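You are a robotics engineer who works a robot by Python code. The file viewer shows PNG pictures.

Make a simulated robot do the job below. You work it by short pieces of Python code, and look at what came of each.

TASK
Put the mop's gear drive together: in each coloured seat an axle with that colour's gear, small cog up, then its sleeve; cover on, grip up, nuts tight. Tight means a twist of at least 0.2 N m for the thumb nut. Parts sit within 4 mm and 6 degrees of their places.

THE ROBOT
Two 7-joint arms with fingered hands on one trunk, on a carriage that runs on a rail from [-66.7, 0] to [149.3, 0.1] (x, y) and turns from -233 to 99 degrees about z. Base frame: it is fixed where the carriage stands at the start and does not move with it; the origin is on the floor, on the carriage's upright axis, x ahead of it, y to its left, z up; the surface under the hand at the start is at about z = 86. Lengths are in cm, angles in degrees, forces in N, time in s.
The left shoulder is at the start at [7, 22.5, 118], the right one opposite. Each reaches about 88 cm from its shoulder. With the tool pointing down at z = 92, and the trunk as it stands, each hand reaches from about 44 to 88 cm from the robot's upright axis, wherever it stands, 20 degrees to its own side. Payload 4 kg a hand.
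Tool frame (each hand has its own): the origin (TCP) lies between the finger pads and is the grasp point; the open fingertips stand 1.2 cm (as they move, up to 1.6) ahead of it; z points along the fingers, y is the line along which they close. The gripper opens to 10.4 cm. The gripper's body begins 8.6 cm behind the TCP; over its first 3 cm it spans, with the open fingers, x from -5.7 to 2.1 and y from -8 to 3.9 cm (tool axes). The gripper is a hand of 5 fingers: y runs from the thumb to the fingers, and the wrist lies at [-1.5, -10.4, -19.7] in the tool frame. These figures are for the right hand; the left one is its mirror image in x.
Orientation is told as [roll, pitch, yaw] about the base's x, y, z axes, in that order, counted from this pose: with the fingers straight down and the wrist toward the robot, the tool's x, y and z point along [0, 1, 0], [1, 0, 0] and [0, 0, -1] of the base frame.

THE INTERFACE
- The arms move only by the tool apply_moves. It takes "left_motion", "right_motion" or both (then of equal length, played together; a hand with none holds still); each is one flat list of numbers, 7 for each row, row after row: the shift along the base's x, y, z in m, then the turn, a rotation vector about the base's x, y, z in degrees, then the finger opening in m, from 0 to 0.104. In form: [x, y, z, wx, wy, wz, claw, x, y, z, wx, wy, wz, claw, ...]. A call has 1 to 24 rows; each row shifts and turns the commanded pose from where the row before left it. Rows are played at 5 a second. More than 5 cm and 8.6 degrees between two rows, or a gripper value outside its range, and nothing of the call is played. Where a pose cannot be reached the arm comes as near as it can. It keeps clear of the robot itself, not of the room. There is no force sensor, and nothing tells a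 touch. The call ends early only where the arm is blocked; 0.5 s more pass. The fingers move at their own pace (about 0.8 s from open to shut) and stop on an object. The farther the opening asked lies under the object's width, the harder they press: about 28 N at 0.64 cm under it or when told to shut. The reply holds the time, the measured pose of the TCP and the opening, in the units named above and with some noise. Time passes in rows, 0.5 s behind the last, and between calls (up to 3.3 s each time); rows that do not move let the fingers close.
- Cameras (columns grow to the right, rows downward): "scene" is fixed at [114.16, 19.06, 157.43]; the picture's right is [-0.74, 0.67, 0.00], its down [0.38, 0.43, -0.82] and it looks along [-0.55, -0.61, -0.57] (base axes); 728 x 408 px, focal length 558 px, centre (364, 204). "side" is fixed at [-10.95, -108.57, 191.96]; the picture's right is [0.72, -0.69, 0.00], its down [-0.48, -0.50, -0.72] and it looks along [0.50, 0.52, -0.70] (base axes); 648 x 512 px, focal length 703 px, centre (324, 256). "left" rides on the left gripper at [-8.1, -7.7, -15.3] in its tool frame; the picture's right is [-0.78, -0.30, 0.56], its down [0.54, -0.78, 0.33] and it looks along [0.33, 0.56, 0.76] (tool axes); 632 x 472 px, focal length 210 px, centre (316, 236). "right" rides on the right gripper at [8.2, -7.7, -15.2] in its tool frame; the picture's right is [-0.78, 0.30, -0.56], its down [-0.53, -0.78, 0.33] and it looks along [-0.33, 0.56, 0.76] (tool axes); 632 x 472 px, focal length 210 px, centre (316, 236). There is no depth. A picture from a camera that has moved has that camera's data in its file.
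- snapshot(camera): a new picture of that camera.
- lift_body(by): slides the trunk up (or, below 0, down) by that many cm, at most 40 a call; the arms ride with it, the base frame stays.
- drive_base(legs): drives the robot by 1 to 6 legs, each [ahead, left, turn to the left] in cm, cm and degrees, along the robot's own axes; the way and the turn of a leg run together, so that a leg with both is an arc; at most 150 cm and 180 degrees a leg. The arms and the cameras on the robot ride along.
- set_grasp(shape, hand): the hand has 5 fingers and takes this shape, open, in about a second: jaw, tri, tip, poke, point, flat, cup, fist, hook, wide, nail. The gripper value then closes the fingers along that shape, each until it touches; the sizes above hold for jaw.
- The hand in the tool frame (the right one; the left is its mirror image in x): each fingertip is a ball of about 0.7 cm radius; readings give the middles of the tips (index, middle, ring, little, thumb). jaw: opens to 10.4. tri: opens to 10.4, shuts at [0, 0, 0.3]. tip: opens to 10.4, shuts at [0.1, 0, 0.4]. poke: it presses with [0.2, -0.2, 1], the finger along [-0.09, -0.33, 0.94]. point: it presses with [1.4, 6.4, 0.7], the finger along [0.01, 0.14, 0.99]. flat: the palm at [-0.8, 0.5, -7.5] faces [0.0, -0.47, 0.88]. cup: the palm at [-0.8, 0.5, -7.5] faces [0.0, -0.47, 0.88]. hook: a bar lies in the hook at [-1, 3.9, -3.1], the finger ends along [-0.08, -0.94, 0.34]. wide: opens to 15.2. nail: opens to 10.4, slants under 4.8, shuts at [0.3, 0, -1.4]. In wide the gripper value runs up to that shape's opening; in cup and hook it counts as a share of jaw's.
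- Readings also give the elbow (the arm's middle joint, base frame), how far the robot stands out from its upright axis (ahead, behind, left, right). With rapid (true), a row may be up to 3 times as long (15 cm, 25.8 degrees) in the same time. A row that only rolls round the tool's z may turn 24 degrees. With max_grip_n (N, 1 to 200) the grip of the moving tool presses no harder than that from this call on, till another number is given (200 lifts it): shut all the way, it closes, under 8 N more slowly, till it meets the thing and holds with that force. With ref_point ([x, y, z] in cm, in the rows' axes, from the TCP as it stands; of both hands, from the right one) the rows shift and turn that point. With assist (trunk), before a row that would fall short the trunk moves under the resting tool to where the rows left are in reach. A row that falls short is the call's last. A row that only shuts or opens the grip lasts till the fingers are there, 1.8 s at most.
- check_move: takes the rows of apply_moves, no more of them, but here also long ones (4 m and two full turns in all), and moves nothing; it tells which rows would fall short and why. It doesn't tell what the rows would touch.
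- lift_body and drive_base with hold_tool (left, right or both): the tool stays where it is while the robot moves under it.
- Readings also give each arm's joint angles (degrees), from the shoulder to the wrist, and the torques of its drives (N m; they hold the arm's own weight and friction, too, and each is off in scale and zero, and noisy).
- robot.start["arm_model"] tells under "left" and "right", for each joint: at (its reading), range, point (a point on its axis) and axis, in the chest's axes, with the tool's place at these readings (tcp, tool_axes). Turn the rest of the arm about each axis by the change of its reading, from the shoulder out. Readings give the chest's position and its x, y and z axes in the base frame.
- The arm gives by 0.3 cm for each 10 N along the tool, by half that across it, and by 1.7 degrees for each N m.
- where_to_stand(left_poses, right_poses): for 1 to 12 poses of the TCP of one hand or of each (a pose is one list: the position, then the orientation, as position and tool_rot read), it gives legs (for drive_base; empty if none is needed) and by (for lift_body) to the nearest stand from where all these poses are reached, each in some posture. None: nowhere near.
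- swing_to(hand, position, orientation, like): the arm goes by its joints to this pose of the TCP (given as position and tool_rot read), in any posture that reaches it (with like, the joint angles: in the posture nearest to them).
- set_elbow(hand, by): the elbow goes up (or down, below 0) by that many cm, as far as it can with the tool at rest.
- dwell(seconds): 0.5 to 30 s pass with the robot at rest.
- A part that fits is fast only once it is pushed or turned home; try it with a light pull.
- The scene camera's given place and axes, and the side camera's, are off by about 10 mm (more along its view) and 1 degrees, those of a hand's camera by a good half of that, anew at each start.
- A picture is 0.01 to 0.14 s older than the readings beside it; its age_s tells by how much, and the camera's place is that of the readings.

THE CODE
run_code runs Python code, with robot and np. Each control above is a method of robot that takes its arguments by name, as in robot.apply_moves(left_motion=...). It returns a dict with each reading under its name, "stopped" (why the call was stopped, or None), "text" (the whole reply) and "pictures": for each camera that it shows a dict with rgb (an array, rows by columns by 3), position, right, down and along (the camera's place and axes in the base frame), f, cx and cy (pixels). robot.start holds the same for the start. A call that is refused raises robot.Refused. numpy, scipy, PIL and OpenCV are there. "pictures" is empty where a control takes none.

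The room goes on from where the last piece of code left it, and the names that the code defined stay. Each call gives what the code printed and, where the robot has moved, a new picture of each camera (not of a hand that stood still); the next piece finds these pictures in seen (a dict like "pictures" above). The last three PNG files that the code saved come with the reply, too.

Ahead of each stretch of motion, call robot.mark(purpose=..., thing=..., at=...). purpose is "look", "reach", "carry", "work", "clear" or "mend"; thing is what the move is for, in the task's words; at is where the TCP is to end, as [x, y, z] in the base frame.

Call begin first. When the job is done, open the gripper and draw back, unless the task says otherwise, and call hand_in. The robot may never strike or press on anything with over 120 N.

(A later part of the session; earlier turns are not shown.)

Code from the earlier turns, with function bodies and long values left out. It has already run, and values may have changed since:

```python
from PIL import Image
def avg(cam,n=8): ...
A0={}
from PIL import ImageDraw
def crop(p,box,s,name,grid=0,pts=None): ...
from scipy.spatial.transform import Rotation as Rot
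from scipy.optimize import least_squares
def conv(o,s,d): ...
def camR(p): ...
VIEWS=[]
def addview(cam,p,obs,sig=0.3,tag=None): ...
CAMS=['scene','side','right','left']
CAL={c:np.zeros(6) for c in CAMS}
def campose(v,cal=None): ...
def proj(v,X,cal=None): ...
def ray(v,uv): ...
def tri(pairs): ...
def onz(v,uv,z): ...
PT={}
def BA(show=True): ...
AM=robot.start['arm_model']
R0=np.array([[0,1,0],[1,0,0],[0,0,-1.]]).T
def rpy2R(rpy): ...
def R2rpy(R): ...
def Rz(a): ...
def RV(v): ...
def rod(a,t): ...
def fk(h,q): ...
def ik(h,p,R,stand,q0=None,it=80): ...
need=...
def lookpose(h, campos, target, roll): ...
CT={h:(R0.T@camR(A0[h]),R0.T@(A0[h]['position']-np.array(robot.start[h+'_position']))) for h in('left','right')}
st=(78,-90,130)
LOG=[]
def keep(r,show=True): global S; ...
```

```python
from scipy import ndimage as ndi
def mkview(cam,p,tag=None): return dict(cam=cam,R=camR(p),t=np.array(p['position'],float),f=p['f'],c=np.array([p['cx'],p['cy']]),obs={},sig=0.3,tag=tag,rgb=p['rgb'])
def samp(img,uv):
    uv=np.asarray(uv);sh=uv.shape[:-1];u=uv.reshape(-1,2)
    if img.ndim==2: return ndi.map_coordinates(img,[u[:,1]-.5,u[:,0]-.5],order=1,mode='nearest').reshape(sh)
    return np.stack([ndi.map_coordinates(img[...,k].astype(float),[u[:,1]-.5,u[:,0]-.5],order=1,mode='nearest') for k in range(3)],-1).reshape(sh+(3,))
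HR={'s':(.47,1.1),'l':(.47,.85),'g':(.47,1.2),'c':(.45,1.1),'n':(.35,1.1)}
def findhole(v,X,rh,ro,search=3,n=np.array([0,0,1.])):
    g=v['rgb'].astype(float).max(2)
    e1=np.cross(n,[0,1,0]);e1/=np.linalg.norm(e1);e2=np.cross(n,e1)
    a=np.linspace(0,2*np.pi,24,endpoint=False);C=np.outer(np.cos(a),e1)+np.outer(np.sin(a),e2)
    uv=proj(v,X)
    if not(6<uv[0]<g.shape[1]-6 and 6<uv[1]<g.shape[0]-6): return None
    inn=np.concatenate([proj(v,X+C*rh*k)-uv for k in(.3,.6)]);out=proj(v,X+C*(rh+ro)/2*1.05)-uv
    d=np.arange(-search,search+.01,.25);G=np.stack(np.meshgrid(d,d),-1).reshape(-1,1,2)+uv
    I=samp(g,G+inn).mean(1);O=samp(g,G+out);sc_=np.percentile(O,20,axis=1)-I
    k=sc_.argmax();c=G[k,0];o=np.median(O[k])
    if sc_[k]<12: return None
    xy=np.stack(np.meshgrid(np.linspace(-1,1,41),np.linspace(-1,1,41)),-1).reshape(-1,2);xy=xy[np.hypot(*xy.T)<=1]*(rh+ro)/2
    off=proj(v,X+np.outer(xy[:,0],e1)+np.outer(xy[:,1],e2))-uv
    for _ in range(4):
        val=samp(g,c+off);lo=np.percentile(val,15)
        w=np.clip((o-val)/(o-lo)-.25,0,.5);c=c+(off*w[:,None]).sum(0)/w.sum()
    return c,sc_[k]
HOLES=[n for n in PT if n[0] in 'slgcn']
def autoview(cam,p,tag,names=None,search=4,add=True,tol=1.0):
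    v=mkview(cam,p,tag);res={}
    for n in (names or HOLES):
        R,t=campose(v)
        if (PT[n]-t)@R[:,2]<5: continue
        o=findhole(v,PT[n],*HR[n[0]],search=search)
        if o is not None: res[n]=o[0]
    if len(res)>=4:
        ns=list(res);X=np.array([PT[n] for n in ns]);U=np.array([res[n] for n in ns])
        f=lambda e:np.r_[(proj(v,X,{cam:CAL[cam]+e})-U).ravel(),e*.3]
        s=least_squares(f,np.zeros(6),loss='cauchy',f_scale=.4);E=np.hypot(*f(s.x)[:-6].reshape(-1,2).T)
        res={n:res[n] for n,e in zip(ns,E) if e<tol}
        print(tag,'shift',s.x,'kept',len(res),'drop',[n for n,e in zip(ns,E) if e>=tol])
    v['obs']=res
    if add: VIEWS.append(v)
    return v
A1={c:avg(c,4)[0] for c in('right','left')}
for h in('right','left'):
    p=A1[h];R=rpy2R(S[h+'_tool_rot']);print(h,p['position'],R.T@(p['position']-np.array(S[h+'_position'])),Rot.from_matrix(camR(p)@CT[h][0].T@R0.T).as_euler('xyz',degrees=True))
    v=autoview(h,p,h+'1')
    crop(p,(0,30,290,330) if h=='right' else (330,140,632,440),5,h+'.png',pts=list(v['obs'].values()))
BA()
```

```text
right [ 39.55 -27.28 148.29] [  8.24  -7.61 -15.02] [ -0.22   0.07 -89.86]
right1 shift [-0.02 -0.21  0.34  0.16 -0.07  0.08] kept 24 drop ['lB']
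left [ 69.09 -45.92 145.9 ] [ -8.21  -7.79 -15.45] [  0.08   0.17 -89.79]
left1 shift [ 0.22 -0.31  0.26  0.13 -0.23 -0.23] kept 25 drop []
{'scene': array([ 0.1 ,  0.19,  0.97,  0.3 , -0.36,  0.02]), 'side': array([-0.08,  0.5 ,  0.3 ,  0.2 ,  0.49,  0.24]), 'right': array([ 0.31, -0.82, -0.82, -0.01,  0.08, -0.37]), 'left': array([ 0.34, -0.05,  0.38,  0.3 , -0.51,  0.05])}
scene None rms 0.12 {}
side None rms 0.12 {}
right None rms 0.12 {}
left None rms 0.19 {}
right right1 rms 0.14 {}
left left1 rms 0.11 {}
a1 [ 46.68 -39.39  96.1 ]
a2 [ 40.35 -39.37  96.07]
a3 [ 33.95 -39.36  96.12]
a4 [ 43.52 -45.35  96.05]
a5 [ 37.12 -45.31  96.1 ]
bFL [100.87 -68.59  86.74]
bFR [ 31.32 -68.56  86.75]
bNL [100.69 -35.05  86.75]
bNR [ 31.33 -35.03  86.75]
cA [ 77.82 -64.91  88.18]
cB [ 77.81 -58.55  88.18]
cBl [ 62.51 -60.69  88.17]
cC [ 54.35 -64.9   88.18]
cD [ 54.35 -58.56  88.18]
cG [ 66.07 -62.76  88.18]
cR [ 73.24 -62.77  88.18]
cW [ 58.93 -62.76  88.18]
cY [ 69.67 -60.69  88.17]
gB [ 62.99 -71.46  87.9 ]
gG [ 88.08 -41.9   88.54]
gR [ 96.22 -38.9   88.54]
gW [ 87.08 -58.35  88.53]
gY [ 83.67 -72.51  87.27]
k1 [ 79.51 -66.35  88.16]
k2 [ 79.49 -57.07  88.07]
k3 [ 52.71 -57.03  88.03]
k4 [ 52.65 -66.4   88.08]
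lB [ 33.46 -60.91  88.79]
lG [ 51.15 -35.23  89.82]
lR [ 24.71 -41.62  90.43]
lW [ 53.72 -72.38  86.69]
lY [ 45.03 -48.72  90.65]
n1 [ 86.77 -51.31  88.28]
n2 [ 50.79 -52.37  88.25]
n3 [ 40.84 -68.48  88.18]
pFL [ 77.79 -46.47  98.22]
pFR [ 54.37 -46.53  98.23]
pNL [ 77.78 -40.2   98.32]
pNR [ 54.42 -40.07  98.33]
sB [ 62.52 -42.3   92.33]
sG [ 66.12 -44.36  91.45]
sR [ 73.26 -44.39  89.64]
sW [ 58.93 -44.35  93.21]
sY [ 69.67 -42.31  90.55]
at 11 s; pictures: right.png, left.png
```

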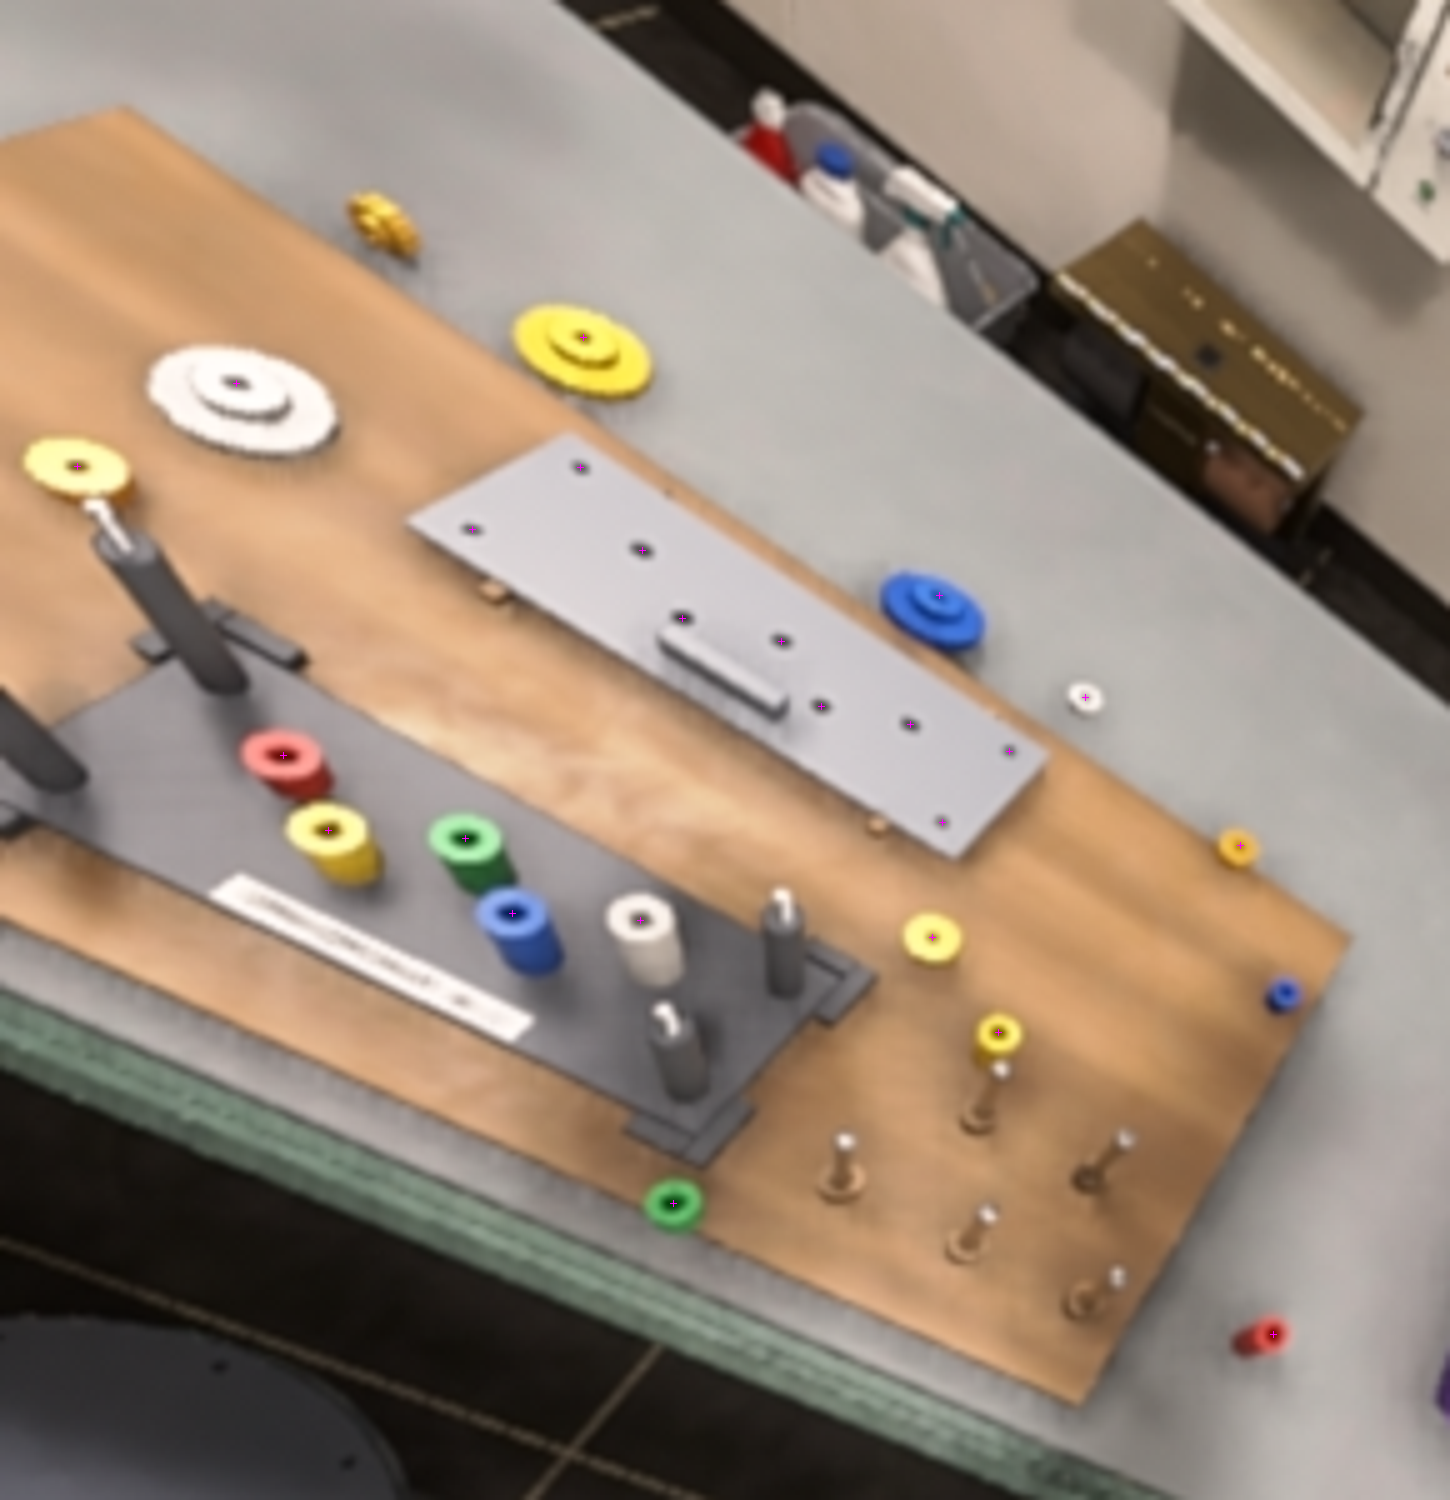

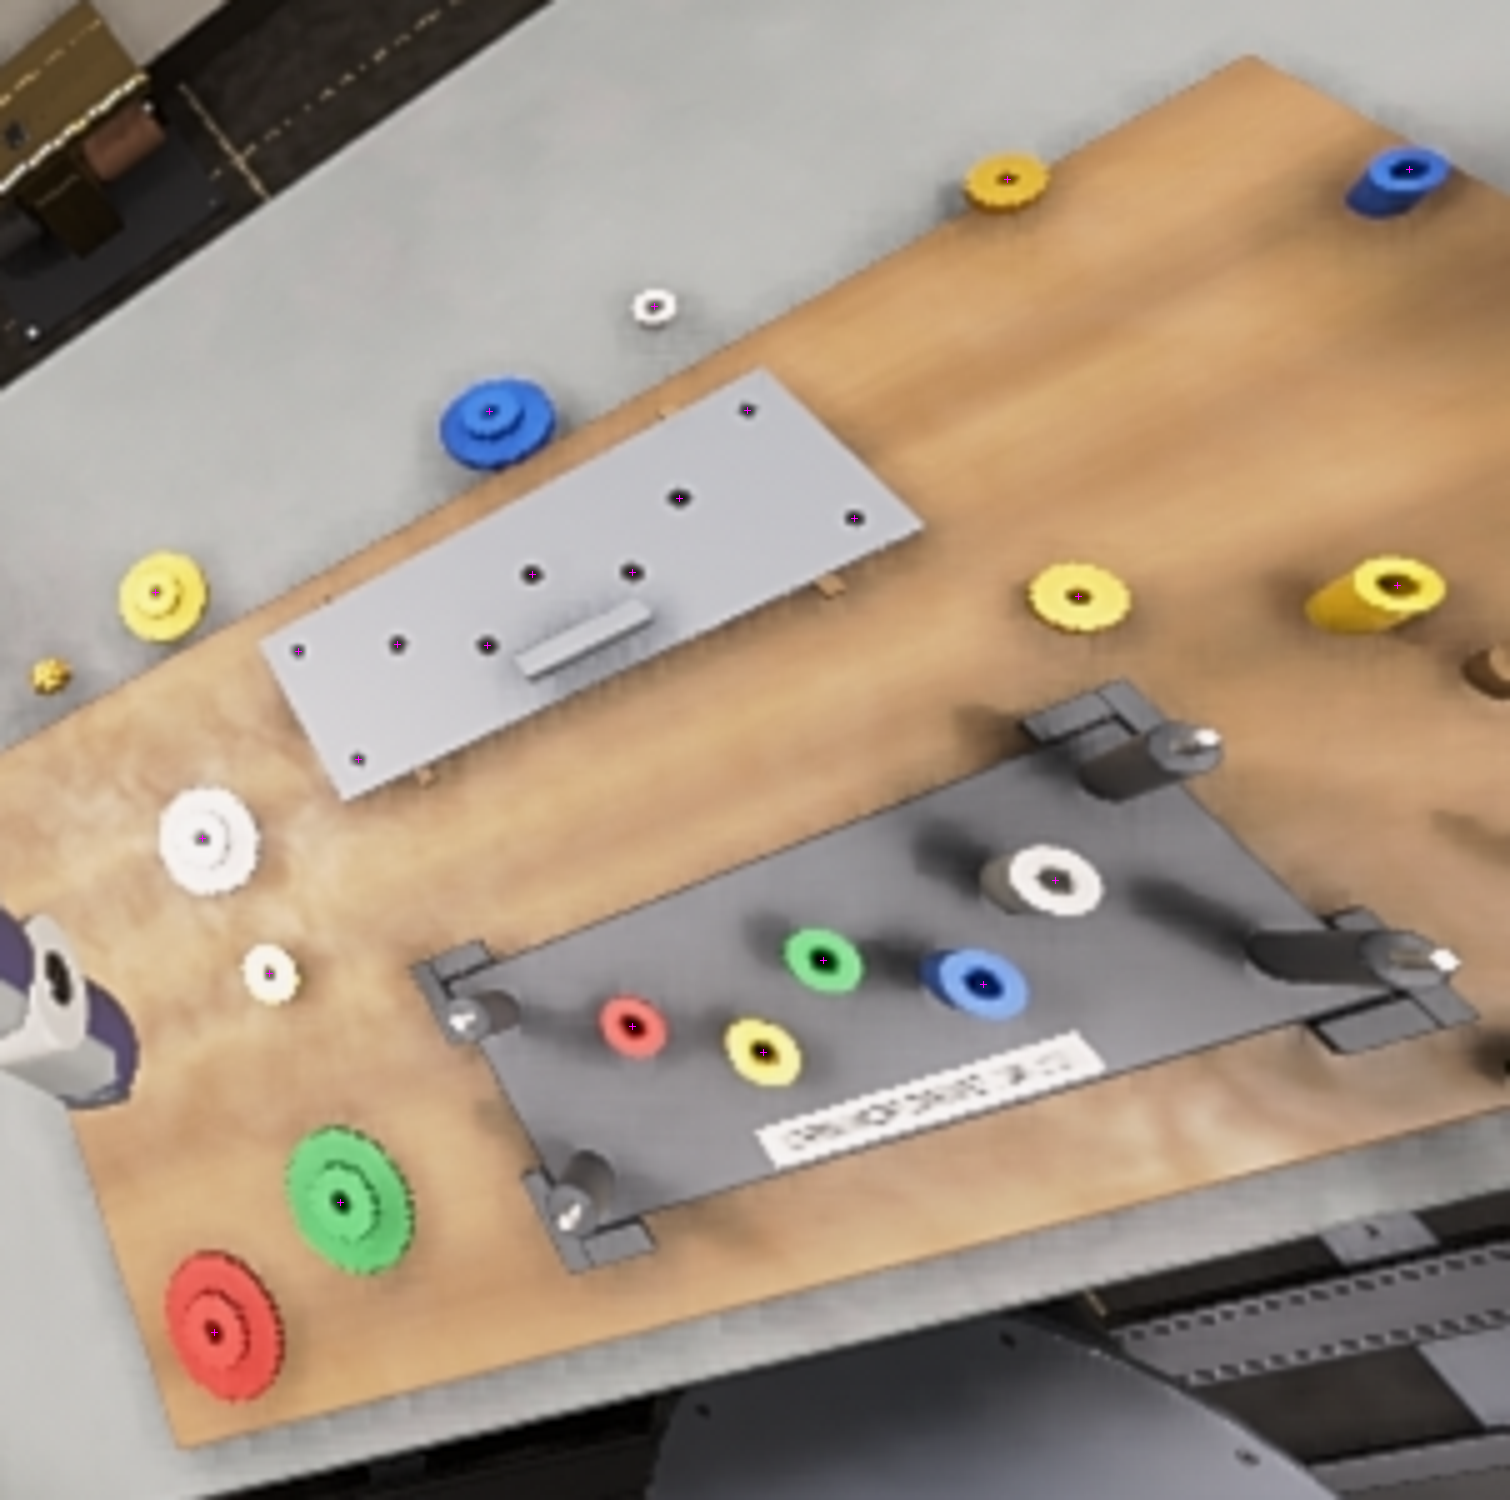

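```python
from scipy.sparse import lil_matrix
def campose(v,cal=None,d=None):
    e=(cal or CAL)[v['cam']]+(v.get('d',0) if d is None else d)
    return v['R']@Rot.from_rotvec(np.radians(e[3:])).as_matrix(), v['t']+v['R']@e[:3]
def proj(v,X,cal=None,d=None):
    R,t=campose(v,cal,d); q=(np.asarray(X)-t)@R
    return v['c']+v['f']*q[...,:2]/q[...,2:]
NOM={'right':np.array([8.2,-7.68,-15.2]),'left':np.array([-8.13,-7.68,-15.3])}
def toolpose(v,cal=None,d=None):
    # tool pose that goes with a hand view (its own noise taken out)
    h=v['cam'];dd=v.get('d',np.zeros(6)) if d is None else d
    Rc=v['R']@RV(dd[3:]);tc=v['t']+v['R']@dd[:3]
    R=Rc@CT[h][0].T; return tc-R@NOM[h],R
def projtool(h,Xt,cal=None):
    v=dict(cam=h,R=CT[h][0],t=NOM[h],f=209.7,c=np.array([316,236.]));return proj(v,Xt,cal)
TIPOBS=[]
def BA(show=True,pr=True):
    names=sorted({k for v in VIEWS for k in v['obs']})
    names=[n for n in names if sum(n in v['obs'] for v in VIEWS)>1]
    X0=np.array([PT[n] if n in PT else tri([(v,v['obs'][n]) for v in VIEWS if n in v['obs']]) for n in names])
    idx={n:i for i,n in enumerate(names)};nv=len(VIEWS);o=24+6*nv
    pre=[]
    for v in VIEWS:
        ns=[n for n in v['obs'] if n in idx]
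        pre.append((ns,[idx[n] for n in ns],np.array([v['obs'][n] for n in ns]),v['sig']*.6*np.array([3 if n[0] in 'pbka' else 1 for n in ns])[:,None]))
    def f(x,det=False):
        cal={c:x[6*i:6*i+6] for i,c in enumerate(CAMS)};X=x[o:].reshape(-1,3);r=[];D=[]
        for j,v in enumerate(VIEWS):
            ns,ii,U,w=pre[j];d=x[24+6*j:30+6*j]
            e=proj(v,X[ii],cal,d)-U
            r.append((e/w).ravel());D.append(dict(zip(ns,e)))
            r.append(d/(0.1 if v['cam'] in('left','right') else 0.003))
            if 'tcp' in v: r.append((toolpose(v,cal,d)[0]-v['tcp'])/0.1)
        for c in CAMS:
            s=1 if c in('scene','side') else .55
            r.append(cal[c]/(s*np.array([.6,.6,1,.6,.6,.6])))
        for h,Xt,uv,sg in TIPOBS: r.append((projtool(h,Xt,cal)-uv)/sg)
        for grp in (['cA','cB','cC','cD','cR','cY','cG','cBl','cW'],['bFL','bFR','bNL','bNR'],['gR','gG','gW'],['n1','n2']):
            z=X[[idx[n] for n in grp],2]; r.append((z-z.mean())/0.02)
        return D if det else np.concatenate(r)
    x0=np.r_[np.concatenate([CAL[c] for c in CAMS]),np.concatenate([v.get('d',np.zeros(6)) for v in VIEWS]),X0.ravel()]
    s=least_squares(f,x0,loss='soft_l1',f_scale=2,max_nfev=15)
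    for i,c in enumerate(CAMS): CAL[c]=s.x[6*i:6*i+6]
    for j,v in enumerate(VIEWS): v['d']=s.x[24+6*j:30+6*j]
    for n in names: PT[n]=s.x[o:].reshape(-1,3)[idx[n]]
    if show:
        print(CAL);C=np.linalg.inv(s.jac.T@s.jac);sg=np.sqrt(np.diag(C));print('sd right',sg[12:18],'left',sg[18:24],'sR',sg[o+3*idx['sR']:][:3])
        for v,D in zip(VIEWS,f(s.x,True)):
            print(v['cam'],v['tag'],v['d'],'rms',np.sqrt(np.mean(np.square(list(D.values())))).round(2),{k:e for k,e in D.items() if np.abs(e).max()>0.6})
        if pr: print({n:PT[n].round(2).tolist() for n in names})
VIEWS[2]['tcp']=np.array([34.83,-47.15,121.16]);VIEWS[3]['tcp']=np.array([53.69,-1.39,118.46])
VIEWS[4]['tcp']=np.array([31.29,-34.85,133.2]);VIEWS[5]['tcp']=np.array([77.22,-53.63,130.46])
BA()
def sphere_pts(h,c,r=.7):
    cam=NOM[h];d=np.array(c)-cam;d/=np.linalg.norm(d);e1=np.cross(d,[0,0,1]);e1/=np.linalg.norm(e1);e2=np.cross(d,e1)
    a=np.linspace(0,2*np.pi,20,endpoint=False);return projtool(h,np.array(c)+r*(np.outer(np.cos(a),e1)+np.outer(np.sin(a),e2)))
def tipsimg(h,p,tips,box,s,name):
    return crop(p,box,s,name,pts=np.concatenate([sphere_pts(h,t) for t in tips]))
T=S['right_fingertips'];tipsimg('right',A1['right'],[T[0],T[1],T[4]],(260,200,400,375),8,'a.png')
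T=S['left_fingertips'];tipsimg('left',A1['left'],[T[0],T[1],T[4]],(240,190,380,375),8,'b.png')
```

```text
{'scene': array([-0.03,  0.63,  0.5 ,  0.4 , -0.36,  0.06]), 'side': array([-0.13,  0.59, -0.13,  0.18,  0.56,  0.22]), 'right': array([ 0.23, -0.7 , -0.67,  0.06,  0.05, -0.28]), 'left': array([ 0.04,  0.15,  0.36,  0.35, -0.51,  0.02])}
sd right [0.18 0.15 0.24 0.13 0.11 0.15] left [0.21 0.16 0.26 0.13 0.13 0.15] sR [0.19 0.13 0.42]
scene None [-0.  0.  0.  0. -0.  0.] rms 0.12 {}
side None [-0.  0. -0.  0.  0.  0.] rms 0.11 {}
right None [ 0.05 -0.03 -0.11 -0.03  0.04 -0.03] rms 0.11 {}
left None [ 0.04  0.05 -0.01 -0.01 -0.05  0.04] rms 0.1 {}
right right1 [-0.01  0.02 -0.04  0.01 -0.03  0.01] rms 0.08 {}
left left1 [ 0.05 -0.04  0.05  0.04  0.03 -0.04] rms 0.06 {}
{'a1': [46.76, -39.41, 95.83], 'a2': [40.39, -39.39, 95.8], 'a3': [33.96, -39.37, 95.85], 'a4': [43.57, -45.39, 95.78], 'a5': [37.14, -45.35, 95.84], 'bFL': [101.23, -68.77, 86.43], 'bFR': [31.3, -68.72, 86.44], 'bNL': [101.11, -35.01, 86.43], 'bNR': [31.33, -35.02, 86.44], 'cA': [78.06, -65.07, 87.88], 'cB': [78.05, -58.68, 87.88], 'cBl': [62.67, -60.82, 87.88], 'cC': [54.46, -65.05, 87.88], 'cD': [54.45, -58.68, 87.89], 'cG': [66.25, -62.91, 87.88], 'cR': [73.45, -62.92, 87.88], 'cW': [59.06, -62.9, 87.88], 'cY': [69.87, -60.83, 87.88], 'gB': [63.14, -71.64, 87.62], 'gG': [88.4, -41.92, 88.21], 'gR': [96.58, -38.89, 88.22], 'gW': [87.38, -58.49, 88.21], 'gY': [83.94, -72.71, 86.97], 'k1': [79.76, -66.52, 87.86], 'k2': [79.75, -57.19, 87.77], 'k3': [52.81, -57.14, 87.73], 'k4': [52.74, -66.56, 87.8], 'lB': [33.44, -61.03, 88.55], 'lG': [51.26, -35.23, 89.51], 'lR': [24.69, -41.63, 90.13], 'lW': [53.82, -72.57, 86.41], 'lY': [45.08, -48.77, 90.38], 'n1': [87.07, -51.4, 87.96], 'n2': [50.88, -52.45, 87.94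], 'n3': [40.86, -68.65, 87.92], 'pFL': [78.04, -46.51, 97.95], 'pFR': [54.49, -46.58, 97.97], 'pNL': [78.04, -40.22, 98.04], 'pNR': [54.54, -40.08, 98.06], 'sB': [62.67, -42.33, 92.04], 'sG': [66.29, -44.41, 91.12], 'sR': [73.47, -44.44, 89.31], 'sW': [59.06, -44.39, 92.93], 'sY': [69.86, -42.33, 90.22]}
at 11 s; pictures: a.png, b.png
```

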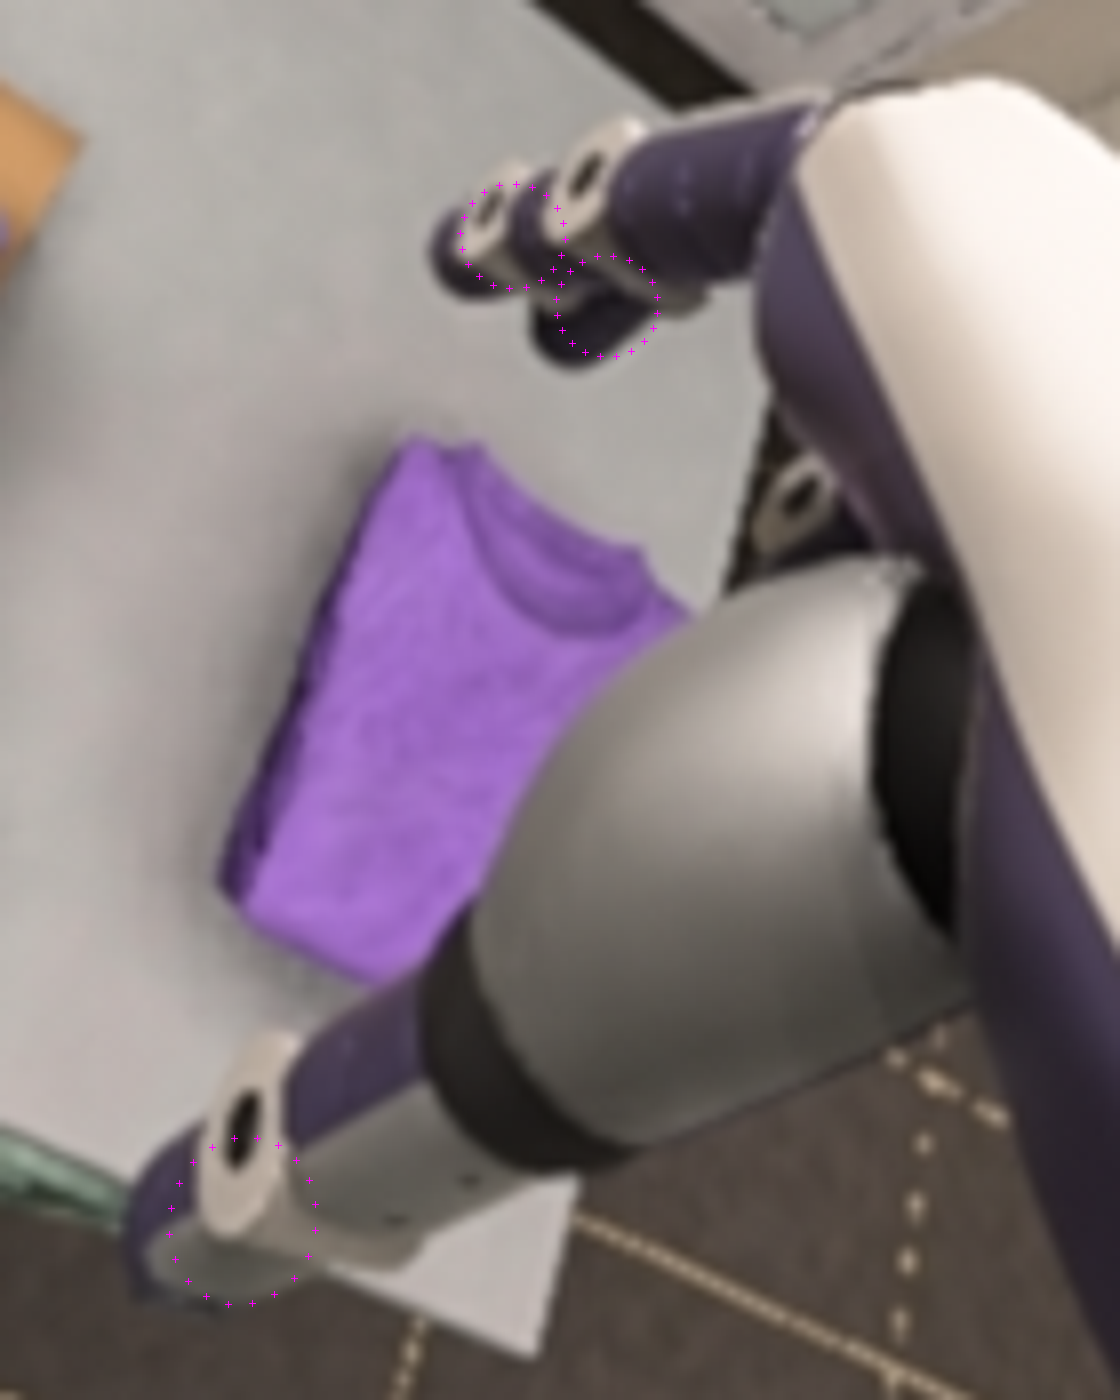

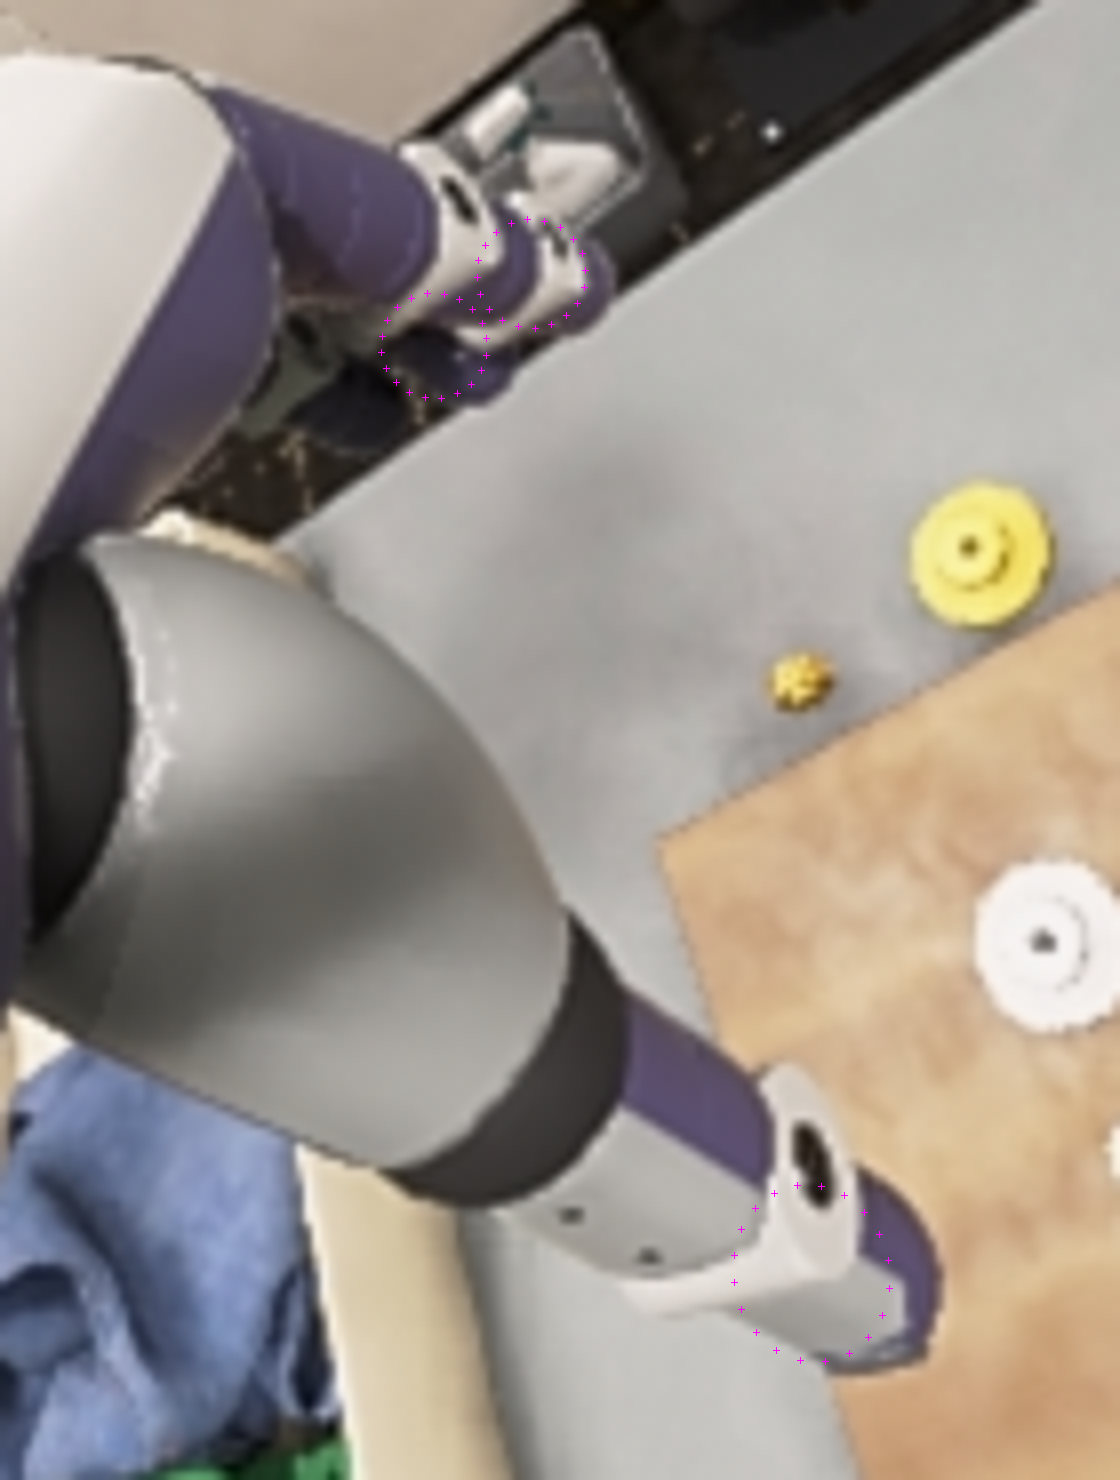

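```python
T=S['right_fingertips']
TIPOBS[:]=[('right',np.array(T[0]),np.array([260+480/8,200+249/8]),.8),('right',np.array(T[1]),np.array([260+580/8,200+322/8]),.8),('right',np.array(T[4]),np.array([260+198/8,200+1229/8]),1.5)]
T=S['left_fingertips']
TIPOBS+=[('left',np.array(T[0]),np.array([240+561/8,190+281/8]),.8),('left',np.array(T[1]),np.array([240+459/8,190+355/8]),.8),('left',np.array(T[4]),np.array([240+866/8,190+1288/8]),1.5)]
BA()
for h,X,uv,s in TIPOBS: print(h,projtool(h,X)-uv)
def circ(c,r,n=(0,0,1.),N=48):
    n=np.array(n,float);n/=np.linalg.norm(n);e1=np.cross(n,[0,1,0] if abs(n[1])<.9 else [1,0,0]);e1/=np.linalg.norm(e1);e2=np.cross(n,e1)
    a=np.linspace(0,2*np.pi,N,endpoint=False);return np.array(c)+r*(np.outer(np.cos(a),e1)+np.outer(np.sin(a),e2))
def over(v,curves,name,ctr=None,half=30,s=None,dots=True,gain=1):
    U=[proj(v,c) for c in curves]
    c=proj(v,ctr) if ctr is not None else np.concatenate(U).mean(0)
    hx,hy=(half,half) if np.isscalar(half) else half
    box=(int(c[0]-hx),int(c[1]-hy),int(c[0]-hx)+2*hx,int(c[1]-hy)+2*hy);s=s or max(1,int(800/(2*max(hx,hy))))
    rgb=v['rgb'] if gain==1 else (255*(v['rgb']/255.)**(1/gain)).astype(np.uint8)
    im=crop(rgb,box,s,None);d=ImageDraw.Draw(im)
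    for u in U:
        for q in u.reshape(-1,2):
            x=(q[0]-box[0])*s;y=(q[1]-box[1])*s;d.rectangle([x-1,y-1,x,y],fill=(255,0,255))
    d.text((3,3),'%s o=%d,%d s=%d'%(v['cam'],box[0],box[1],s),fill=(255,255,0))
    if name: im.save(name)
    return im
def tile(ims,name,cols=2):
    w=max(i.width for i in ims);h=max(i.height for i in ims);rows=(len(ims)+cols-1)//cols
    o=Image.new('RGB',(w*cols,h*rows))
    for k,i in enumerate(ims):o.paste(i,((k%cols)*w,(k//cols)*h))
    o.save(name)
Z=np.array([0,0,1.])
def gearc(c,n=Z): return [circ(c,.47,n,16),circ(c,1.5,n,32),circ(c-n*1.0,2.85,n),circ(c-n*1.8,2.85,n)]
tile([over(VIEWS[0],gearc(PT['gR']),None,half=25),over(VIEWS[3],gearc(PT['gG']),None,half=25),over(VIEWS[0],[circ(PT['n1'],1.4),circ(PT['n1']-Z*1.0,1.4),circ(PT['n1'],.35,N=12)],None,half=16),over(VIEWS[5],[circ(PT[n],r,N=24) for n in('sB','sW') for r in(.47,1.15)],None,half=25)],'a.png')
```

```text
{'scene': array([-0.1 ,  0.36,  0.05,  0.4 , -0.37,  0.03]), 'side': array([-0.02,  0.35, -0.65,  0.19,  0.54,  0.21]), 'right': array([ 0.59, -0.89, -0.99,  0.05,  0.01, -0.3 ]), 'left': array([-0.34, -0.  ,  0.11,  0.31, -0.46,  0.01])}
sd right [0.07 0.07 0.11 0.11 0.1  0.11] left [0.07 0.06 0.13 0.11 0.12 0.11] sR [0.12 0.09 0.21]
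scene None [-0.  0.  0.  0. -0.  0.] rms 0.12 {}
side None [-0.  0. -0.  0.  0.  0.] rms 0.11 {}
right None [ 0.02  0.01 -0.12 -0.03  0.03 -0.02] rms 0.1 {}
left None [ 0.06  0.04 -0.03  0.   -0.03  0.04] rms 0.11 {}
right right1 [-0.07  0.01 -0.05  0.   -0.06  0.  ] rms 0.08 {}
left left1 [ 0.04 -0.05  0.03  0.03  0.02 -0.05] rms 0.06 {}
{'a1': [46.81, -39.44, 96.18], 'a2': [40.43, -39.43, 96.16], 'a3': [33.98, -39.41, 96.21], 'a4': [43.62, -45.44, 96.14], 'a5': [37.17, -45.4, 96.2], 'bFL': [101.41, -68.84, 86.76], 'bFR': [31.33, -68.82, 86.77], 'bNL': [101.28, -35.01, 86.76], 'bNR': [31.35, -35.04, 86.77], 'cA': [78.19, -65.14, 88.21], 'cB': [78.18, -58.74, 88.21], 'cBl': [62.76, -60.89, 88.21], 'cC': [54.53, -65.14, 88.21], 'cD': [54.53, -58.75, 88.22], 'cG': [66.35, -62.98, 88.22], 'cR': [73.57, -62.99, 88.21], 'cW': [59.15, -62.98, 88.21], 'cY': [69.98, -60.89, 88.21], 'gB': [63.24, -71.74, 87.95], 'gG': [88.55, -41.94, 88.55], 'gR': [96.74, -38.9, 88.55], 'gW': [87.53, -58.54, 88.55], 'gY': [84.09, -72.79, 87.3], 'k1': [79.89, -66.59, 88.19], 'k2': [79.88, -57.24, 88.1], 'k3': [52.88, -57.21, 88.07], 'k4': [52.82, -66.65, 88.13], 'lB': [33.47, -61.12, 88.89], 'lG': [51.32, -35.25, 89.85], 'lR': [24.68, -41.68, 90.48], 'lW': [53.9, -72.67, 86.74], 'lY': [45.13, -48.83, 90.72], 'n1': [87.21, -51.43, 88.3], 'n2': [50.94, -52.51, 88.28], 'n3': [40.91, -68.75, 88.25], 'pFL': [78.16, -46.54, 98.3], 'pFR': [54.55, -46.62, 98.32], 'pNL': [78.17, -40.23, 98.4], 'pNR': [54.61, -40.11, 98.42], 'sB': [62.76, -42.36, 92.39], 'sG': [66.38, -44.44, 91.47], 'sR': [73.59, -44.47, 89.64], 'sW': [59.14, -44.43, 93.27], 'sY': [69.97, -42.36, 90.56]}
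right [0.82 0.29]
right [ 0.05 -0.26]
right [ 1.64 -1.02]
left [-0.1   0.59]
left [0.54 0.16]
left [-2.26 -1.91]
at 11 s; pictures: a.png
```

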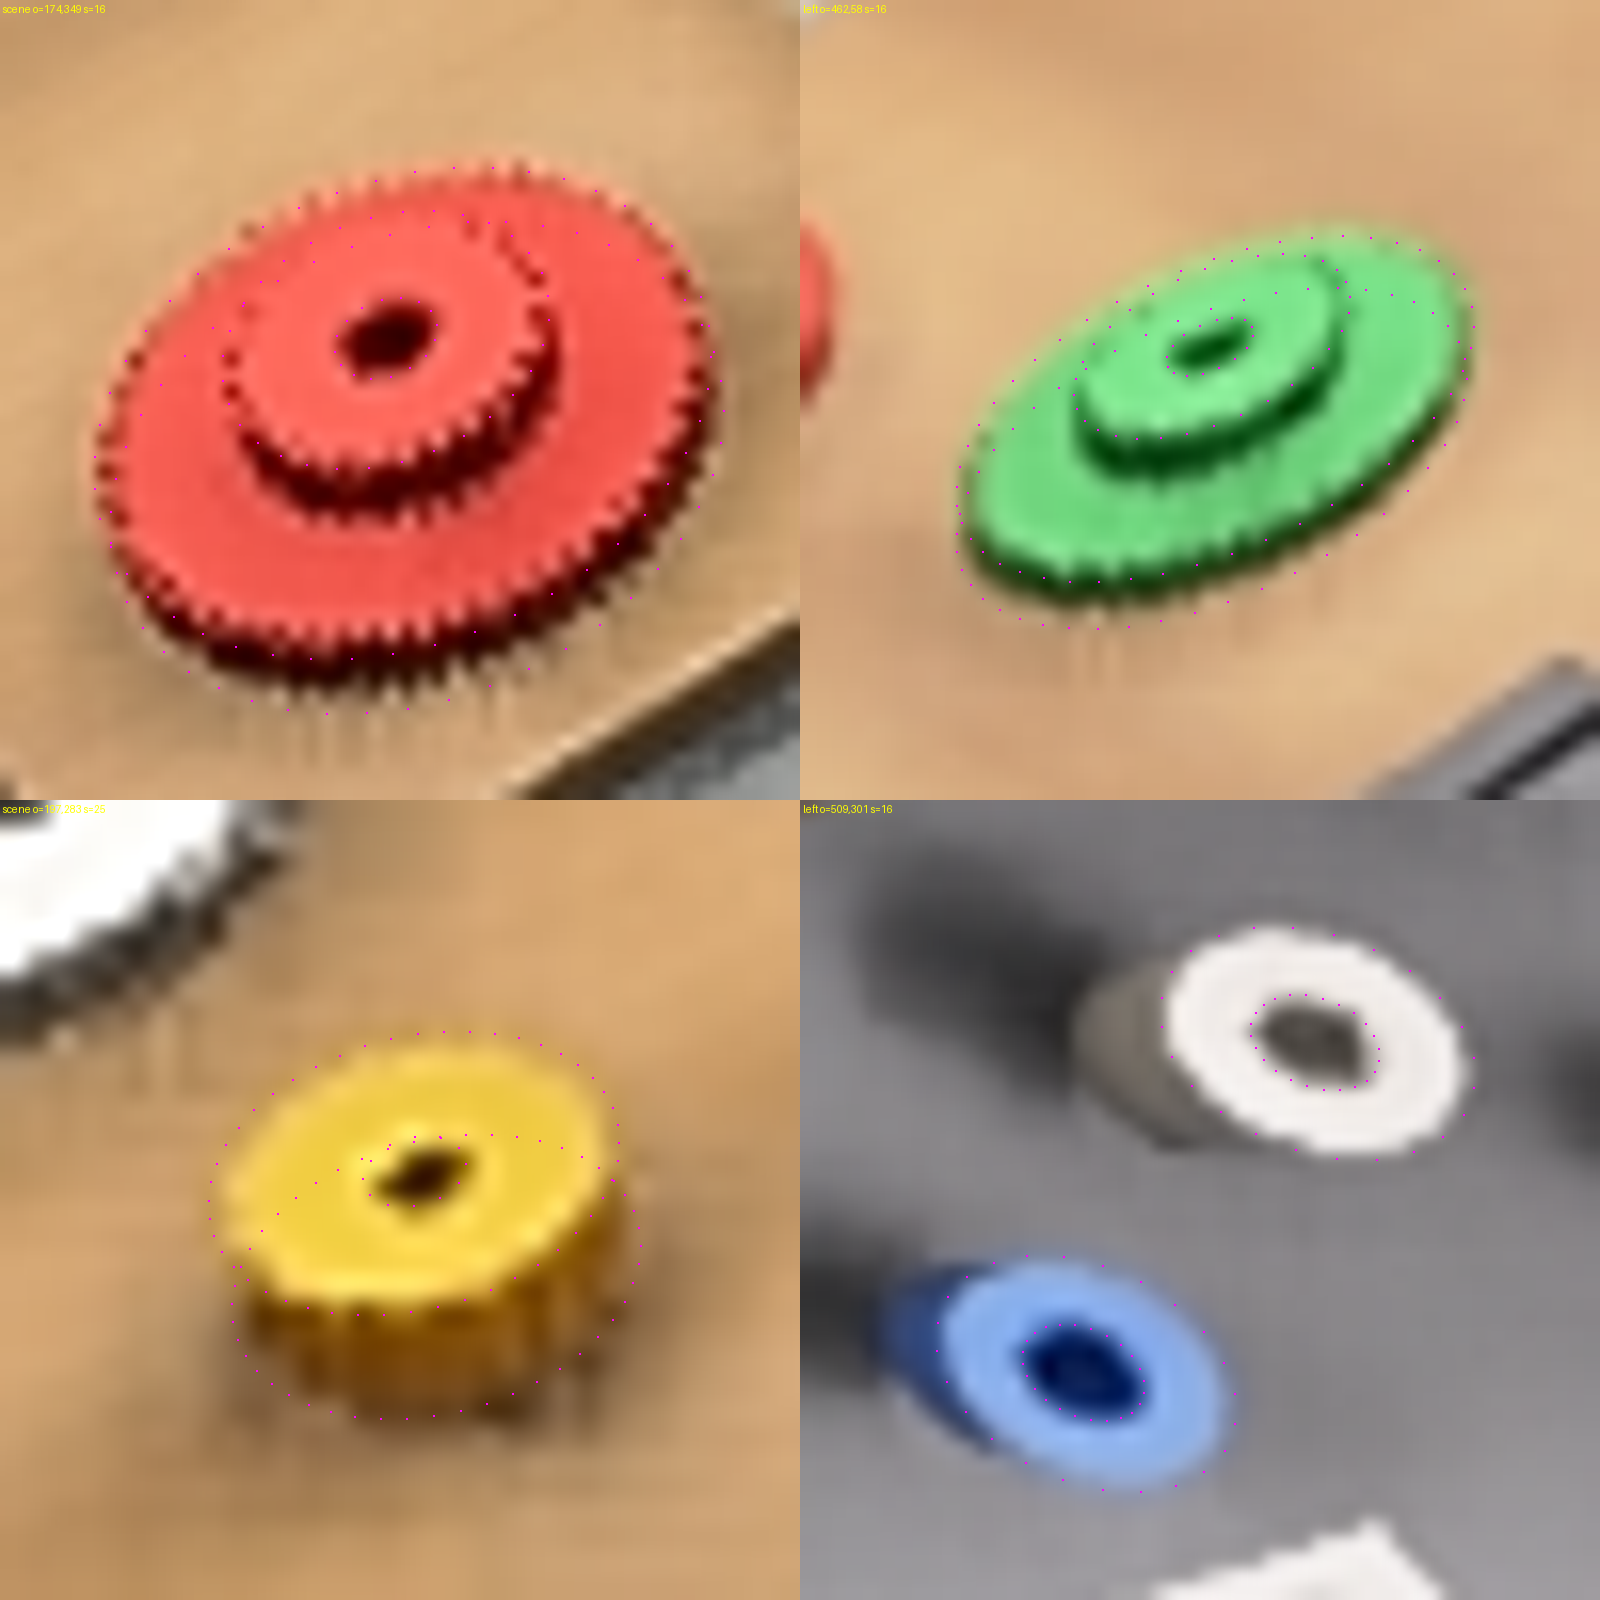

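```python
STAND=[78.5,-89.83,130.0]
def handview(h,p,R): return dict(cam=h,R=R@CT[h][0],t=np.array(p)+R@NOM[h],f=209.7,c=np.array([316,236.]))
ql=np.array(S['left_joint angles']);res=[]
for x in(103,106):
  for y in(-50,-56,-62):
    for yaw in(-110,-125,-140):
      for roll,pitch in((0,0),(0,-20),(-15,0),(15,0),(15,-20),(-15,-20)):
        pos=np.array([x,y,106.]);R=rpy2R([roll,pitch,yaw]);v=handview('left',pos,R)
        U=proj(v,np.array([PT['sR'],PT['sW'],PT['sW']+Z*8,PT['pNR']+Z*2,PT['pFL']+Z*4]))
        if U[:,0].max()>622 or U[:,1].min()<10 or U[:,0].min()<380 or U[:,1].max()>460: continue
        q,e,mg,el=ik('left',pos,R,STAND,ql,it=40)
        rs=np.linalg.norm(proj(v,PT['sG']+[0,1,0])-proj(v,PT['sG']))
        if e<.2 and q[6]<0: res.append((rs,mg,x,y,roll,pitch,yaw,v['t'].round(),q.round(),U[1].round()))
for r in sorted(res,key=lambda r:-r[0]):
    if r[1]>10: print(np.round(r[:2],1),*r[2:])
print('basket',tri([(VIEWS[1],(538,101)),(VIEWS[3],(362,22))]),onz(VIEWS[1],(484,138),95),onz(VIEWS[1],(648,235),95))
```

```text
basket [137.19 -36.16  96.1 ] [115.23 -35.61  95.  ] [111.09 -79.86  95.  ]
at 11 s; pictures: none, as the robot has not moved
```

```python
from scipy.optimize import minimize
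rg=np.array(AM['left']['range']);Rb=Rz(STAND[1]);tb=np.array([STAND[0],0,STAND[2]])
def fkw(h,q):
    x,R,P_,A_=fk(h,q);Rb=Rz(STAND[1]);tb=np.array([STAND[0],0,STAND[2]]);return Rb@x+tb,Rb@R,P_@Rb.T+tb
KEY=np.array([PT['sR'],PT['sW'],PT['sW']+Z*6,PT['pNR']+Z*1,PT['pFL']+Z*3,PT['pNL']+Z*3,PT['pFR']+Z*1])
def cost(q):
    pos,R,P_=fkw('left',q);v=handview('left',pos,R);Rc,t=campose(v)
    Q=(KEY-t)@Rc;U=316*np.array([1,236/316])+209.7*Q[:,:2]/np.maximum(Q[:,2:],1)
    pen=lambda x:np.sum(np.maximum(x,0)**2)
    c=pen((U[:,0]-615)/10)+pen((15-U[:,1])/10)+pen((385-U[:,0])/10)+pen((U[:,1]-455)/10)
    c+=pen((rg[:,0]+18-q)/3)+pen((q-rg[:,1]+18)/3)
    tips=pos+np.array([[0,-6,1],[0,7,1],[5,7,0]])@R.T
    c+=pen(104-tips[:,2])+pen(101-tips[:,0])+pen(101-t[0])+pen(112-t[2])
    return c+np.linalg.norm(t-PT['sG'])*.3+np.sum((q-ql)**2)*2e-4
for q0 in (ql,[77,68,-79,117,-108,56,-150],[60,50,-70,100,-70,60,-120]):
    s=minimize(cost,q0,method='BFGS',options=dict(maxiter=150));pos,R,P_=fkw('left',s.x);v=handview('left',pos,R)
    print(round(s.fun,1),s.x,pos,R2rpy(R),'cam',v['t'],'elbow',P_[3],proj(v,KEY[:2]).ravel(),np.linalg.norm(proj(v,PT['sG']+[0,1,0])-proj(v,PT['sG'])))
```

```text
15.8 [  86.64   58.24  -90.07   94.99  -57.98   97.04 -127.45] [101.87 -40.61 111.48] [ -33.9    66.6  -103.23] cam [100.68 -53.45 125.37] elbow [128.93 -26.42 128.85] [427.98 103.34 527.13  62.15] 7.020969902528256
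16.0 [  86.52   68.31  -87.56  111.9   -64.52   88.13 -121.98] [101.65 -36.71 111.08] [-28.14  56.41 -95.84] cam [100.66 -46.85 127.06] elbow [131.92 -21.24 129.21] [430.32 110.22 529.11  69.54] 6.713103754206725
15.8 [  86.64   58.24  -90.07   94.99  -57.98   97.04 -127.45] [101.87 -40.61 111.48] [ -33.9    66.6  -103.23] cam [100.68 -53.45 125.37] elbow [128.93 -26.42 128.85] [427.98 103.34 527.13  62.15] 7.020963346722645
at 11 s; pictures: none, as the robot has not moved
```

```python
def cost2(q):
    pos,R,P_=fkw('left',q);tips=pos+np.array([[0,-6,1],[0,7,1],[5,7,0]])@R.T
    pen=lambda x:np.sum(np.maximum(x,0)**2)
    return cost(q)+pen(111-tips[:,2])+pen(106-tips[:,0])
s=minimize(cost2,s.x,method='BFGS',options=dict(maxiter=200));LP,LR,P_=fkw('left',s.x);v=handview('left',LP,LR)
print(round(s.fun,1),s.x,LP,R2rpy(LR),'cam',v['t'],'elbow',P_[3],proj(v,KEY[:2]).ravel(),np.linalg.norm(proj(v,PT['sG']+[0,1,0])-proj(v,PT['sG'])))
# commanded poses
CMD={'right':[np.array([31.29,-34.85,133.2]),rpy2R([0,0,-89.83]),10.2],'left':[np.array([77.22,-53.63,130.46]),rpy2R([0,0,-89.83]),10.34]}
def rvec(Ra,Rb): return np.degrees(Rot.from_matrix(Rb@Ra.T).as_rotvec())
def path(start,wps,vmax=4.0,wmax=7.5,acc=1.6,rnd=3.0,n=None,vend=None):
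    # start=(p,R,o); wps=[(p,R,o)] ; corners rounded, eased speed; returns list of (p,R,o)
    W=[tuple(start)]
    for p,R,o in wps: W.append((np.array(W[-1][0] if p is None else p,float),W[-1][1] if R is None else R,W[-1][2] if o is None else o))
    rv=[rvec(W[i][1],W[i+1][1]) for i in range(len(W)-1)]
    L=[max(np.linalg.norm(W[i+1][0]-W[i][0]),np.linalg.norm(rv[i])*vmax/wmax,1e-4) for i in range(len(W)-1)]
    cs=np.r_[0,np.cumsum(L)]
    def raw(s):
        i=min(np.searchsorted(cs,s,side='right')-1,len(L)-1);u=(s-cs[i])/L[i]
        return W[i][0]+(W[i+1][0]-W[i][0])*u,RV(rv[i]*u)@W[i][1],W[i][2]+(W[i+1][2]-W[i][2])*u
    def at(s):
        for i in range(1,len(W)-1):
            r=min(rnd,L[i-1]/2,L[i]/2)
            if abs(s-cs[i])<r:
                u=(s-cs[i]+r)/(2*r);a=raw(cs[i]-r);b=raw(cs[i]+r)
                p=(1-u)**2*a[0]+2*u*(1-u)*W[i][0]+u*u*b[0];c=raw(s);return p,c[1],c[2]
        return raw(s)
    T=cs[-1]
    def prof(k):
        i=np.arange(k);return np.minimum(np.minimum(acc*(i+.7),vmax),(vend or acc*.6)+acc*(k-1-i))
    k=1
    while prof(k).sum()<T: k+=1
    k=max(k,n or 0);v=prof(k);ss=np.cumsum(v)/v.sum()*T
    return [at(min(s,T)) for s in ss]
def torows(start,poses):
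    rows=[];p,R,o=start
    for p2,R2,o2 in poses:
        rows.append(list((p2-p)/100)+list(rvec(R,R2))+[float(np.clip(o2/100,0,.104))]);p,R=p2,R2
    return rows
def flat(rows): return [float(x) for r in rows for x in r]
def check(**P):
    kw={}
    for h,poses in P.items():
        if len(poses)>24: poses=[poses[int(i)] for i in np.linspace(0,len(poses)-1,24).round()]
        kw[h+'_motion']=flat(torows(CMD[h],poses))
    return robot.check_move(**kw)['text']
def play(show=True,grip=None,extra={},**P):
    n=max(len(p) for p in P.values())
    P={h:list(p)+[p[-1]]*(n-len(p)) for h,p in P.items()}
    for a in range(0,n,24):
        kw={h+'_motion':flat(torows(CMD[h],p[a:a+24])) for h,p in P.items()}
        if grip is not None: kw['max_grip_n']=grip
        r=keep(robot.apply_moves(**kw,**extra),False)
        for h,p in P.items(): CMD[h]=list(p[a:a+24][-1])
        LOG[-1]['cmd']={h:list(CMD[h]) for h in CMD}
        if r['stopped']: print('STOPPED',r['stopped'],r['text']);break
    if show:
        for h in P: status(h)
    return r
def status(h):
    r=S;print('t',r['time_s'],h,'pos',np.array(r[h+'_position']),'err',np.array(r[h+'_position'])-CMD[h][0],'rot',r[h+'_tool_rot'],'rerr',rvec(CMD[h][1],rpy2R(r[h+'_tool_rot'])),'open',r[h+'_opening'],'\n  tips',r[h+'_fingertips'],'\n  q',r[h+'_joint angles'],'tau',r[h+'_joint torques'])
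Y=lambda a:rpy2R([0,0,a])
pr=path(CMD['right'],[((46.8,-39.4,108),Y(-75),3.0),((46.8,-39.4,101),None,None)])
pl=path(CMD['left'],[(LP,LR,6)])
n=max(len(pr),len(pl));pr=path(CMD['right'],[((46.8,-39.4,108),Y(-75),3.0),((46.8,-39.4,101),None,None)],n=n);pl=path(CMD['left'],[(LP,LR,None)],n=n)
print(n,check(right=pr,left=pl))
for yw in(-90,-75,-60): print(yw,ik('right',[46.8,-39.4,101],Y(yw),STAND,S['right_joint angles']),ik('right',[73.6,-44.5,101],Y(yw),STAND,S['right_joint angles']))
```

```text
18.1 [ 106.51   65.96  -99.38  102.7   -60.85   97.14 -131.39] [106.44 -40.06 117.57] [-20.26  53.25 -94.39] cam [103.42 -49.02 134.  ] elbow [131.31 -21.95 134.14] [446.5  113.79 538.72  67.6 ] 5.756569392549899
12 every row is in reach
left fingertips at the last pose, as now bent (base frame): [[105.5, -43.4, 112.9], [107.1, -43.0, 112.4], [108.8, -43.0, 112.2], [110.8, -44.0, 113.2], [106.6, -36.4, 122.2]]
right fingertips at the last pose, as now bent (base frame): [[49.2, -44.8, 100.7], [47.5, -45.4, 100.6], [44.2, -39.4, 106.3], [43.1, -39.5, 106.7], [45.3, -33.8, 100.8]]
-90 (array([-21.92,  75.27,   5.58, 140.61,  39.41, -65.96,  53.47]), np.float64(1.0126995088979344e-13), np.float64(3.3869241374193564), array([ 23.08,  -5.85, 121.41])) (array([-66.  , 147.  ,  54.2 , 129.81,  45.99, -72.14, 121.79]), np.float64(11.945833861332556), np.float64(0.0), array([ 38.94, -34.45, 140.89]))
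-75 (array([-23.43,  64.16,  14.45, 137.19,  51.7 , -65.56,  23.58]), np.float64(2.8933773008753635e-14), np.float64(6.810245805090744), array([ 25.19,  -3.22, 116.04])) (array([-66.  , 147.  ,  51.1 , 129.82,  40.46, -60.53, 109.18]), np.float64(8.345401243033248), np.float64(0.0), array([ 38.88, -34.45, 140.8 ]))
-60 (array([-22.35,  62.45,  16.87, 132.71,  65.26, -64.41,   1.11]), np.float64(1.7658088118275368e-14), np.float64(11.291341047285528), array([ 25.6 ,  -3.14, 115.2 ])) (array([-66.  , 147.  ,  48.01, 128.48,  37.74, -47.32,  95.72]), np.float64(4.95291212702601), np.float64(0.0), array([ 38.83, -34.45, 140.71]))
at 11 s; pictures: scene, side
```

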